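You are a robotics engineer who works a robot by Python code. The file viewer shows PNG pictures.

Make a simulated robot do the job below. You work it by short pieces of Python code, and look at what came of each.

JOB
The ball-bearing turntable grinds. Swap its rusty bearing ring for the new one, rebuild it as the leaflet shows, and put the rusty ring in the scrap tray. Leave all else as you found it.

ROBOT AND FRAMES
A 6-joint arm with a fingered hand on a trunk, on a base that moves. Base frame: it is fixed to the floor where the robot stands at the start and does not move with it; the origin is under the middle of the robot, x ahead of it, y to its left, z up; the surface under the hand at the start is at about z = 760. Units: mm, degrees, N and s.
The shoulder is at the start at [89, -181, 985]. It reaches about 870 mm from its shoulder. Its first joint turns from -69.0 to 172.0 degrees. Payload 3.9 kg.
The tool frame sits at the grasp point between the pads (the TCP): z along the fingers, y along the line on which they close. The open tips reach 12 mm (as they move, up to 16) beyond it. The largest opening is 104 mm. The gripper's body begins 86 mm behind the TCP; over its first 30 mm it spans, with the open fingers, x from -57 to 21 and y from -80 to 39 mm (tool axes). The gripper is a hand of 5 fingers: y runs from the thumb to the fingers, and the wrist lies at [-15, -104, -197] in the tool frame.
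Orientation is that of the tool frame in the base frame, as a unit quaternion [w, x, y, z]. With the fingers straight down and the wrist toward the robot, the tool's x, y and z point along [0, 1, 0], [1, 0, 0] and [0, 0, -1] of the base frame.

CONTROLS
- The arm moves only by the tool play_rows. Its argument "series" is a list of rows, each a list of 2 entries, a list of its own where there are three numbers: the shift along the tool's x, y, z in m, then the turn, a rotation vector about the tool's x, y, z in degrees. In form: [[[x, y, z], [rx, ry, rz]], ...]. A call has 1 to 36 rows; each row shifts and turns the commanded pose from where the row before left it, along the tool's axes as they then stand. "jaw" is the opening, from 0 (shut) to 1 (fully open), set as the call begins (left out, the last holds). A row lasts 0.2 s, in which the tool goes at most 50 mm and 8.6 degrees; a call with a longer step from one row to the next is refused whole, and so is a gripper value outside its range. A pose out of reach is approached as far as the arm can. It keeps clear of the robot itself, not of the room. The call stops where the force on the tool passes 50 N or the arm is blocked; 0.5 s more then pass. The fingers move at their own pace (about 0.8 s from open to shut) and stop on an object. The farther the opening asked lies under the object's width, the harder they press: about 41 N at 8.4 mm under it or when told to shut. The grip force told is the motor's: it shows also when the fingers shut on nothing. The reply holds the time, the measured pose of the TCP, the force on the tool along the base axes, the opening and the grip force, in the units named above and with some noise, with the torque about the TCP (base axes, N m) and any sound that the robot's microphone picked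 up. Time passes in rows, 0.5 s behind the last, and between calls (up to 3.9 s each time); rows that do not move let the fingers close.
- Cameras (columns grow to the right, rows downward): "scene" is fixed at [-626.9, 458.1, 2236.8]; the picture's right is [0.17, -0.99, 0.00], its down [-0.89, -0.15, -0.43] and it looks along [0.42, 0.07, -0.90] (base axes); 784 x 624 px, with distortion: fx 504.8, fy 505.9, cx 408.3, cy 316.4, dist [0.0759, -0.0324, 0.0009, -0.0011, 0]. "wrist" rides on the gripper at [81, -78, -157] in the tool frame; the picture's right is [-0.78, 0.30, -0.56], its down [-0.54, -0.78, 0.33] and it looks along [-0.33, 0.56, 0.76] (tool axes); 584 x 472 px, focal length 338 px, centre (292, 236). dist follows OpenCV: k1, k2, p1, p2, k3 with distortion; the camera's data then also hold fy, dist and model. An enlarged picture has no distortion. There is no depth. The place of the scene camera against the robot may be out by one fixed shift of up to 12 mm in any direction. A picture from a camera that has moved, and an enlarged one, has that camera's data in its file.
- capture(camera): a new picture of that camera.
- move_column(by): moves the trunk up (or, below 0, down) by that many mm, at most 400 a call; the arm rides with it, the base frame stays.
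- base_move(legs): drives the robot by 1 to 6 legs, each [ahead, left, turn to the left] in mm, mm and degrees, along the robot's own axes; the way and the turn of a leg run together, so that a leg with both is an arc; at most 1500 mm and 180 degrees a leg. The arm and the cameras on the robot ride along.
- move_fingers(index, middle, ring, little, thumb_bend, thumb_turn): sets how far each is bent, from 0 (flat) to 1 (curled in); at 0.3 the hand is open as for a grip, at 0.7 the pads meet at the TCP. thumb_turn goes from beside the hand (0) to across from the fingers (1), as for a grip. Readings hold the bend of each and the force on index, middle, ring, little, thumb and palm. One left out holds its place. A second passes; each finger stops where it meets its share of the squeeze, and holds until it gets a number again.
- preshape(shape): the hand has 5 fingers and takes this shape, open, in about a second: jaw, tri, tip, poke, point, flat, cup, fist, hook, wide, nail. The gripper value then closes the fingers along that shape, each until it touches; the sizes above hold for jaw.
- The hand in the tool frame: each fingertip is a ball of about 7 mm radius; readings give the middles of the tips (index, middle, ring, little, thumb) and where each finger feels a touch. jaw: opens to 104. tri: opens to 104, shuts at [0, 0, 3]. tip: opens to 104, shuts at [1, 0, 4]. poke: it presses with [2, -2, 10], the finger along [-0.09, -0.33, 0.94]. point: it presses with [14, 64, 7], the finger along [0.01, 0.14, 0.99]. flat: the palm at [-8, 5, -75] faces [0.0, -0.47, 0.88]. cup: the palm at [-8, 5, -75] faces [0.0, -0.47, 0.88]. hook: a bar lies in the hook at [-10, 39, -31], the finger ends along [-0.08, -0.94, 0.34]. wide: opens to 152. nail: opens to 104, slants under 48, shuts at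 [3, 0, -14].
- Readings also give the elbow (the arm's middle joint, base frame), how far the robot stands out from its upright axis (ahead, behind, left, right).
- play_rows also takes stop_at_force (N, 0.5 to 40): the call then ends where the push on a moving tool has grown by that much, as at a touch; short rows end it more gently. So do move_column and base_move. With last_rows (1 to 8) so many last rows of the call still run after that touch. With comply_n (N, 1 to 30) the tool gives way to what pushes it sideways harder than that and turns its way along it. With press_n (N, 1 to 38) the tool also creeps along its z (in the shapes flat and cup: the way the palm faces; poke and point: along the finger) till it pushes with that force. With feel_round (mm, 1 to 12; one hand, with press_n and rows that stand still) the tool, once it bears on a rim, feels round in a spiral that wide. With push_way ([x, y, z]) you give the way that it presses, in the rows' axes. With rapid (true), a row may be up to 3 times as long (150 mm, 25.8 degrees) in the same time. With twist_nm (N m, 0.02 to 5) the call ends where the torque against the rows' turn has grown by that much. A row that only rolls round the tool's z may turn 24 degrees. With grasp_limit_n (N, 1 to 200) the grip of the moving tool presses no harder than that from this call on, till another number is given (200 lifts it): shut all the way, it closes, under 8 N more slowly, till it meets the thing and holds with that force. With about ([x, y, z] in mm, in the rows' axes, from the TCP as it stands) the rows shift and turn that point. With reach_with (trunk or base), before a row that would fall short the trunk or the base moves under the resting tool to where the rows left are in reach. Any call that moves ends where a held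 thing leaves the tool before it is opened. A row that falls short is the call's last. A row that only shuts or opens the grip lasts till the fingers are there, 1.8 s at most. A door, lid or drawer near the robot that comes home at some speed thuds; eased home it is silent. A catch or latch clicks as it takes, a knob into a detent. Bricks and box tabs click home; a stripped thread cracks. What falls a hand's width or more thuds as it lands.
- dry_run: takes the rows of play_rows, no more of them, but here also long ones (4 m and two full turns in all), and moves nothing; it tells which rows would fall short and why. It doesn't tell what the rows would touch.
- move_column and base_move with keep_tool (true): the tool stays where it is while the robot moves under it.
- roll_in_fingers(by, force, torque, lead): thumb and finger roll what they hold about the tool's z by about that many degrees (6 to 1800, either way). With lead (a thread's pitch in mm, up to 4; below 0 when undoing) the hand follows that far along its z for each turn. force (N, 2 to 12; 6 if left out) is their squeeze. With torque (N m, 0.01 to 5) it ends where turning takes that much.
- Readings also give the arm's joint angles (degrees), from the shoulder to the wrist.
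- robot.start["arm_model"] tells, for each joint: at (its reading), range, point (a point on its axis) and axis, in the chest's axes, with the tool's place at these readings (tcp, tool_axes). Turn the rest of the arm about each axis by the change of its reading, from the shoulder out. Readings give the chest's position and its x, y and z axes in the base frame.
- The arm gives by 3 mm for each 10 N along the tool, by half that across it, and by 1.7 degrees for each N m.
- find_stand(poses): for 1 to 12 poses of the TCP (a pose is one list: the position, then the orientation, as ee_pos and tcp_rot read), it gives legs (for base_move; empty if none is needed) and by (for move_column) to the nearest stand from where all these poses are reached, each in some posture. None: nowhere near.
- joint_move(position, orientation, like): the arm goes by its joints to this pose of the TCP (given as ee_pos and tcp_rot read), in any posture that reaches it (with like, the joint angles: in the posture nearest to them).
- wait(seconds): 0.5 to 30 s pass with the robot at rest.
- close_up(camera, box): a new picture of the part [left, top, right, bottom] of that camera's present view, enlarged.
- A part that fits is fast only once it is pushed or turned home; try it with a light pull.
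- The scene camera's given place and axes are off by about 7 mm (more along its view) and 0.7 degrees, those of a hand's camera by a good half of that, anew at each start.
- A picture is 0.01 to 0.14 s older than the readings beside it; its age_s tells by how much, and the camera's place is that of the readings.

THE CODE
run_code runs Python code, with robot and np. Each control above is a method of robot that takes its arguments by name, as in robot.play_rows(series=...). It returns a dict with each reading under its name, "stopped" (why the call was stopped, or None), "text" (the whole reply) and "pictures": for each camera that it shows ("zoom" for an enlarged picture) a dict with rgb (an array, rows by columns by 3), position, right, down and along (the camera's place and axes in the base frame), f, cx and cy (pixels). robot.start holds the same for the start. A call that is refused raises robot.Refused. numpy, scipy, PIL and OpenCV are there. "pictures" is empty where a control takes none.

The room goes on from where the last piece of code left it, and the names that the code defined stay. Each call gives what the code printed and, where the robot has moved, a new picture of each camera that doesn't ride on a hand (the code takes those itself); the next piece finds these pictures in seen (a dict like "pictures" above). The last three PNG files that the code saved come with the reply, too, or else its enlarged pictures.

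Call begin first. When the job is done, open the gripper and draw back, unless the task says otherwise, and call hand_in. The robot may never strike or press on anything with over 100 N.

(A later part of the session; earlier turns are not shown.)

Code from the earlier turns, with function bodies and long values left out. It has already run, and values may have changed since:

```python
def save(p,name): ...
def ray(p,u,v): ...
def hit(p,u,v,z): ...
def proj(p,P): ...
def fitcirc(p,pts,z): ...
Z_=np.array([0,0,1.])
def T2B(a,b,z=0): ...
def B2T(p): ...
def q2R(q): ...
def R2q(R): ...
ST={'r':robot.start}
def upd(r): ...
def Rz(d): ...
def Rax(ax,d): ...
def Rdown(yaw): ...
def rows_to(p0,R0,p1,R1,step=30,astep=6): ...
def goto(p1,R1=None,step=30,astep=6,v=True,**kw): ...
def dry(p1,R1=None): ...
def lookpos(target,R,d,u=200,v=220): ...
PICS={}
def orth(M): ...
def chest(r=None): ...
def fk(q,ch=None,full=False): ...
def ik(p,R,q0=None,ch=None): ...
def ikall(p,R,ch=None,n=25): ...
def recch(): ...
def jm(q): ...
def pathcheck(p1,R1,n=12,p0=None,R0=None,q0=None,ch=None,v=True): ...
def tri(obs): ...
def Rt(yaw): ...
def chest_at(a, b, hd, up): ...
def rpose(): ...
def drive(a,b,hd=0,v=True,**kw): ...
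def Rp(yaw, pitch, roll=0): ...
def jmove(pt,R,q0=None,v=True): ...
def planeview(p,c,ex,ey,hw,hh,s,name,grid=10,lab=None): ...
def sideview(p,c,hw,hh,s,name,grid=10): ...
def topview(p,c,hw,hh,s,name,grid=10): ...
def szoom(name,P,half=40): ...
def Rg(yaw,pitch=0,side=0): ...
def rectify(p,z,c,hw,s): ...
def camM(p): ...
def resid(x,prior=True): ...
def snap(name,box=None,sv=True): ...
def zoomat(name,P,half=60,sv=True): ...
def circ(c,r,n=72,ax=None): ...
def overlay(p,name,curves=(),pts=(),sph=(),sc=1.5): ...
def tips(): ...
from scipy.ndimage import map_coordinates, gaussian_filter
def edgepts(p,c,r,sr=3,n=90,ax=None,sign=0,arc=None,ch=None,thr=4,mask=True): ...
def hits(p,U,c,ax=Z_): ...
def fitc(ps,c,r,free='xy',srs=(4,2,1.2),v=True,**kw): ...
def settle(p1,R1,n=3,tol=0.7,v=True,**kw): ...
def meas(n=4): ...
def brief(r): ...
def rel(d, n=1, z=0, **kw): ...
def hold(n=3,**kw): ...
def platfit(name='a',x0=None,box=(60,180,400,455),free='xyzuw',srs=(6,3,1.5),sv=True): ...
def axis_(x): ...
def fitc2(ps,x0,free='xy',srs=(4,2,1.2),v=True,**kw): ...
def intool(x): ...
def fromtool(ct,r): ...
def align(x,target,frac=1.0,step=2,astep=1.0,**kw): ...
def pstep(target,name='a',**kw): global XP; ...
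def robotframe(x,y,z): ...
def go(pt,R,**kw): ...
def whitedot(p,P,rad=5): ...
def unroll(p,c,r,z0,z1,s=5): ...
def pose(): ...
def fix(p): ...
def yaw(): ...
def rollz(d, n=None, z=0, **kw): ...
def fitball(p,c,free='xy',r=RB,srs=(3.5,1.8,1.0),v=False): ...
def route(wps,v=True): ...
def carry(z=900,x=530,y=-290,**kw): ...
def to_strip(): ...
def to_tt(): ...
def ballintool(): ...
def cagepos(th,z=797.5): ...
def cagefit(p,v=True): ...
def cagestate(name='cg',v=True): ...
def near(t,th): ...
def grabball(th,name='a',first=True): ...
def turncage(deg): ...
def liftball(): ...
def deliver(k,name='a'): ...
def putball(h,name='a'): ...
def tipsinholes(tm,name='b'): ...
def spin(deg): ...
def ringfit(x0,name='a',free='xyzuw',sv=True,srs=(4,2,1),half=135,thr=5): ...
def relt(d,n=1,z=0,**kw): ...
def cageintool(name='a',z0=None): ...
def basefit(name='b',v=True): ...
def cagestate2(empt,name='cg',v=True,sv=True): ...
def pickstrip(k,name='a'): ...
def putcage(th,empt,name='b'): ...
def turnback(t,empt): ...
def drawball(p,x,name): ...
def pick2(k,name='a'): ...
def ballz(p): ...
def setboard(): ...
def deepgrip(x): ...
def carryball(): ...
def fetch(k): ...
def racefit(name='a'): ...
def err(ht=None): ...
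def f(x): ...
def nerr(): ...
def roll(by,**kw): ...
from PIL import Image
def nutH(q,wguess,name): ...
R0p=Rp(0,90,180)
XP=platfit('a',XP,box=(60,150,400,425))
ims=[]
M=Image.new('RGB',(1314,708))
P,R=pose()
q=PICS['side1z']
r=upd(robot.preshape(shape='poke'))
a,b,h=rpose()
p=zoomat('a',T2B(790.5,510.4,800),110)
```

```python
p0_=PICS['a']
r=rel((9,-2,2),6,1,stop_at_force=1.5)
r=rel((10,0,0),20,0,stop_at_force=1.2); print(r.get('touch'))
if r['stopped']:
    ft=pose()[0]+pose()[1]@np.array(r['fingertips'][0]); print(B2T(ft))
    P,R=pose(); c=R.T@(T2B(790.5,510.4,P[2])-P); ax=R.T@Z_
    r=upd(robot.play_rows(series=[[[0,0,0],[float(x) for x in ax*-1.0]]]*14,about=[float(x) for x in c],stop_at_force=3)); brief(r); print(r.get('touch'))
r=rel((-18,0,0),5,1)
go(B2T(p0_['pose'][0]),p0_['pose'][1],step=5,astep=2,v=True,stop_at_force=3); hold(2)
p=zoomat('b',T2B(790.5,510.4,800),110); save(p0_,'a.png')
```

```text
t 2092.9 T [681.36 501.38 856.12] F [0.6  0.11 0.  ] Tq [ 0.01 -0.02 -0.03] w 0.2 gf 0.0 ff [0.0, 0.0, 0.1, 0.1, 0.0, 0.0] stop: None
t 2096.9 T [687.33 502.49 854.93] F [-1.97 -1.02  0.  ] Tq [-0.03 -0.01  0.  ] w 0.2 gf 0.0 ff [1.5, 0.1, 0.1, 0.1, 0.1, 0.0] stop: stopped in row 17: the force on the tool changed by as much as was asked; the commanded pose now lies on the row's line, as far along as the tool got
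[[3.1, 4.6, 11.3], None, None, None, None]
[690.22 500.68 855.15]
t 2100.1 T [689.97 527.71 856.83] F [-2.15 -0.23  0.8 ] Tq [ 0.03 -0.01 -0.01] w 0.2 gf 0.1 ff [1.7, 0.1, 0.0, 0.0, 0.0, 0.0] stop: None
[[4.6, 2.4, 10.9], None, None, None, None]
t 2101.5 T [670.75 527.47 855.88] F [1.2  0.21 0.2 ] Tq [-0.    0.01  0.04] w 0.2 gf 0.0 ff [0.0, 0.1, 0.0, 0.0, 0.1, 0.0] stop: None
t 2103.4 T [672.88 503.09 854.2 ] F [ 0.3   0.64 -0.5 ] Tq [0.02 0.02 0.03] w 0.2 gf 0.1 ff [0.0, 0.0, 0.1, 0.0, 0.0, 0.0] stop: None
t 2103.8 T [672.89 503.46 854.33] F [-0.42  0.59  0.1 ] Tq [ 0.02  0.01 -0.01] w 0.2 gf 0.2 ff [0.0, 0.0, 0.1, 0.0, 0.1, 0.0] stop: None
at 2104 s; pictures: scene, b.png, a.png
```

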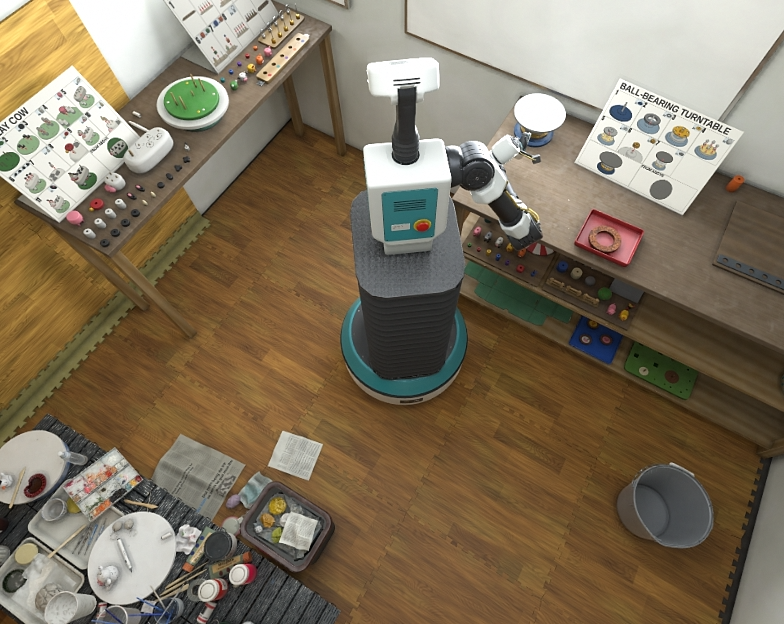

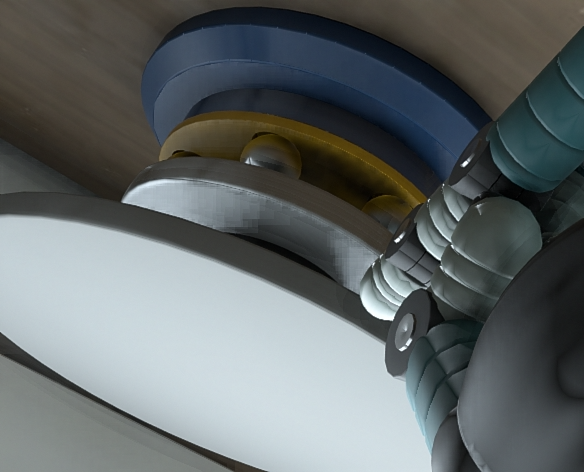

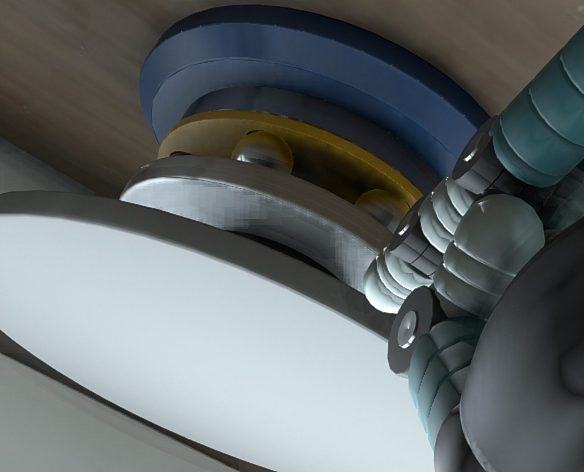

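```python
XP=platfit('x',XP,box=(60,180,400,455),sv=False)
go((620,503,930),R0p,step=10,v=False)
a,b,h=rpose(); route([(-240,540,h)])
r=upd(robot.preshape(shape='jaw')); r=hold(4,jaw=1.0)
r=upd(robot.wait(seconds=3))
z=robot.close_up(camera='scene',box=[440,70,784,344]); save(z['pictures']['zoom'],'a.png')
z=robot.close_up(camera='scene',box=[555,190,665,278]); save(z['pictures']['zoom'],'b.png')
p=zoomat('x',T2B(790.5,510.4,810),95,False); sideview(p,T2B(790.5,510.4,810),110,70,4.5,'c');
```

```text
fit [791.69 510.27 857.52  93.7    0.04  -0.06] n [69] inl 68 med px 0.03
robot [-245.23  541.73   36.2 ] stop None t 2108.6 w 0.2 [0.0, 0.0, 0.0, 0.0, 0.0, 0.1]
t 2110.7 T [362.28 393.02 929.39] F [0.37 0.45 0.4 ] Tq [0.02 0.03 0.  ] w 97.1 gf 0.1 ff [0.1, 0.1, 0.1, 0.0, 0.1, 0.1] stop: None
at 2118 s; pictures: scene, a.png, b.png, c.png
```

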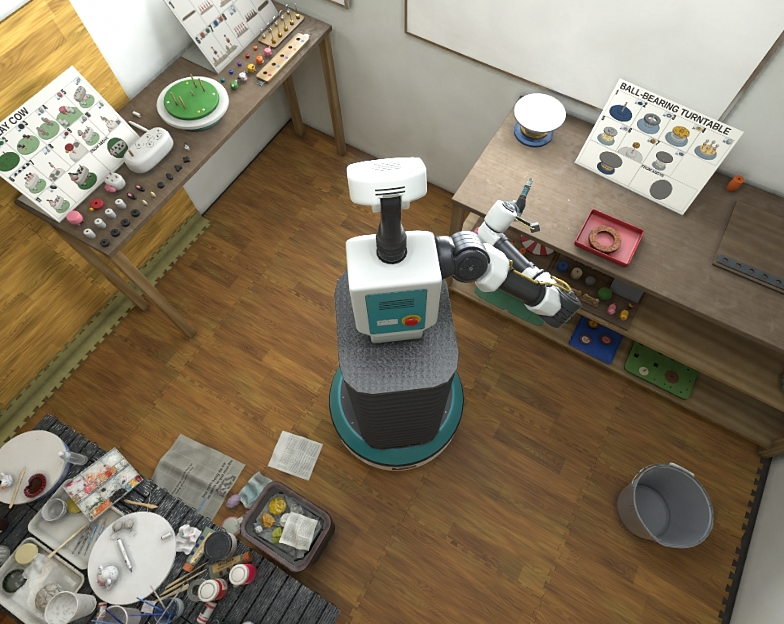

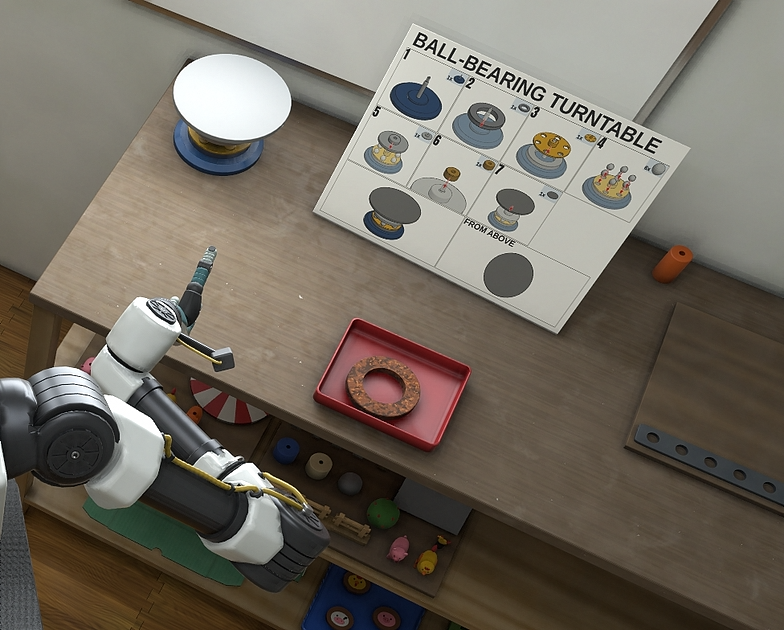

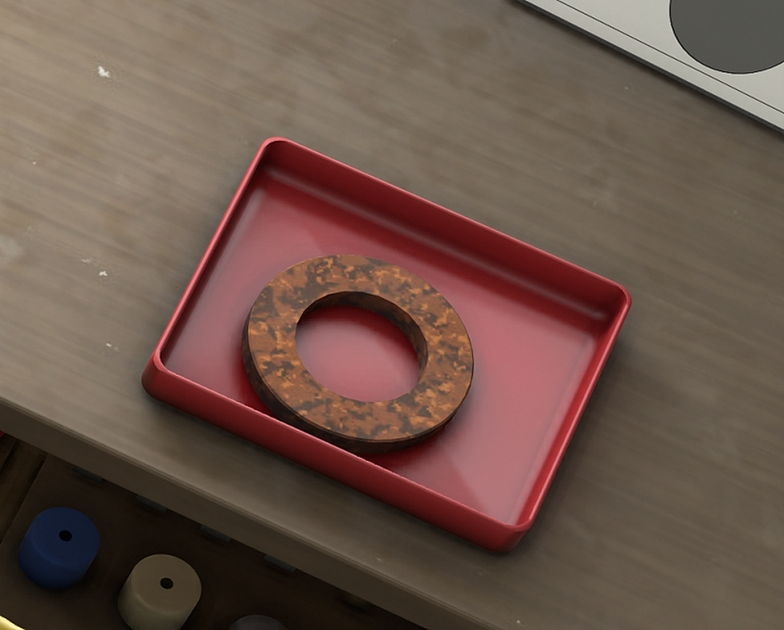

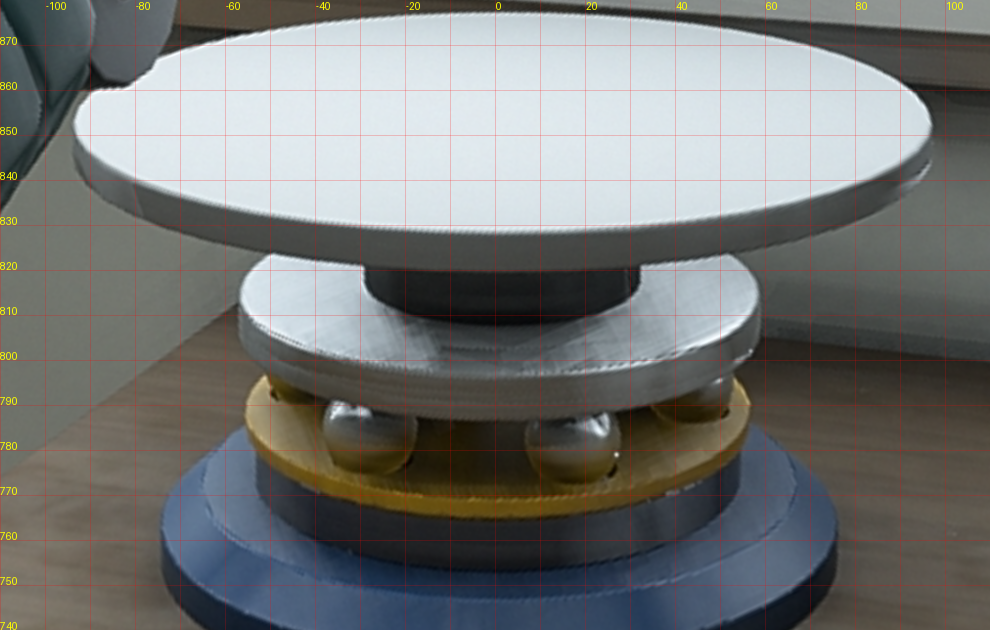

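```python
A0=np.asarray(robot.start['pictures']['scene']['rgb']).astype(float); A1=np.asarray(robot.capture(camera='scene')['pictures']['scene']['rgb']).astype(float)
A1n=A1*(np.median(A0)/np.median(A1)); D=gaussian_filter(np.abs(A0-A1n).mean(2),1)
M=Image.new('RGB',(1568,624)); M.paste(Image.fromarray(A0.astype('uint8')),(0,0)); M.paste(Image.fromarray(np.clip(D*5,0,255).astype('uint8')).convert('RGB'),(784,0)); M.save('m.png')
```

```text
at 2120 s; pictures: m.png
```

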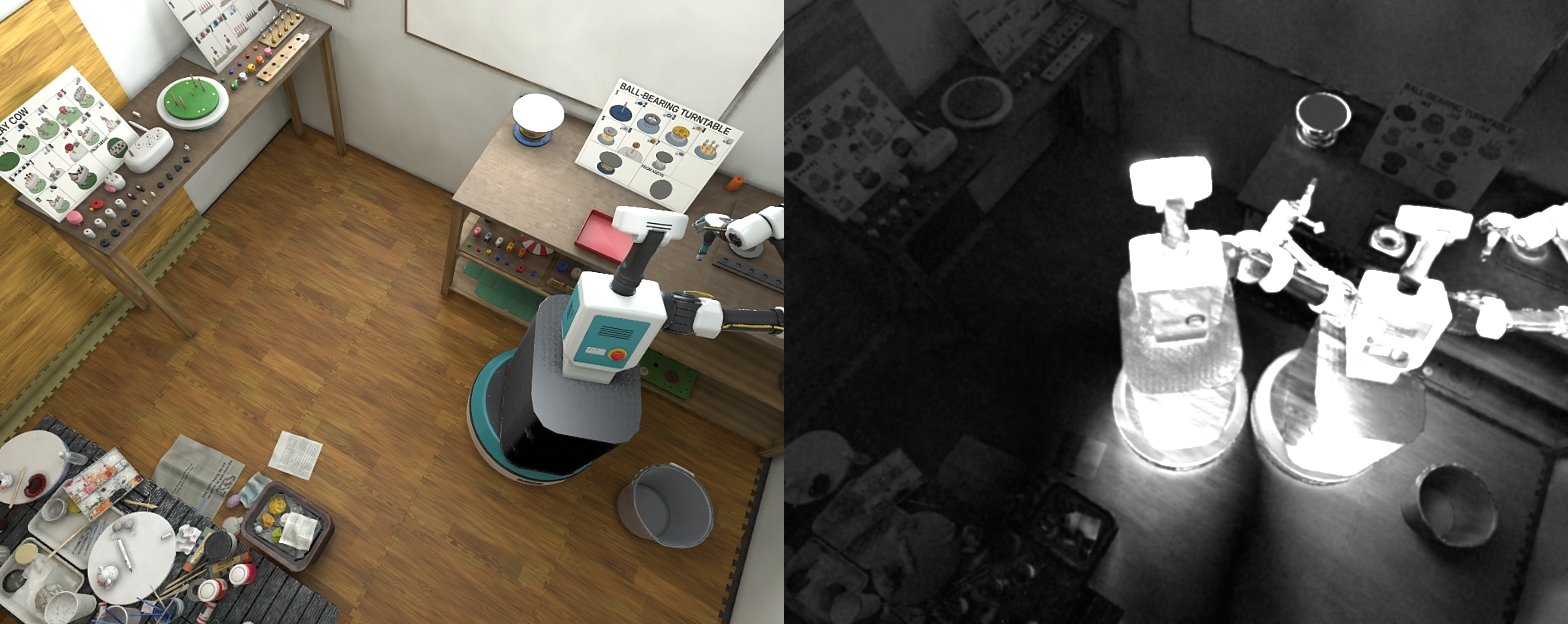

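Request:
hand_in()

```text
Handed in.
```

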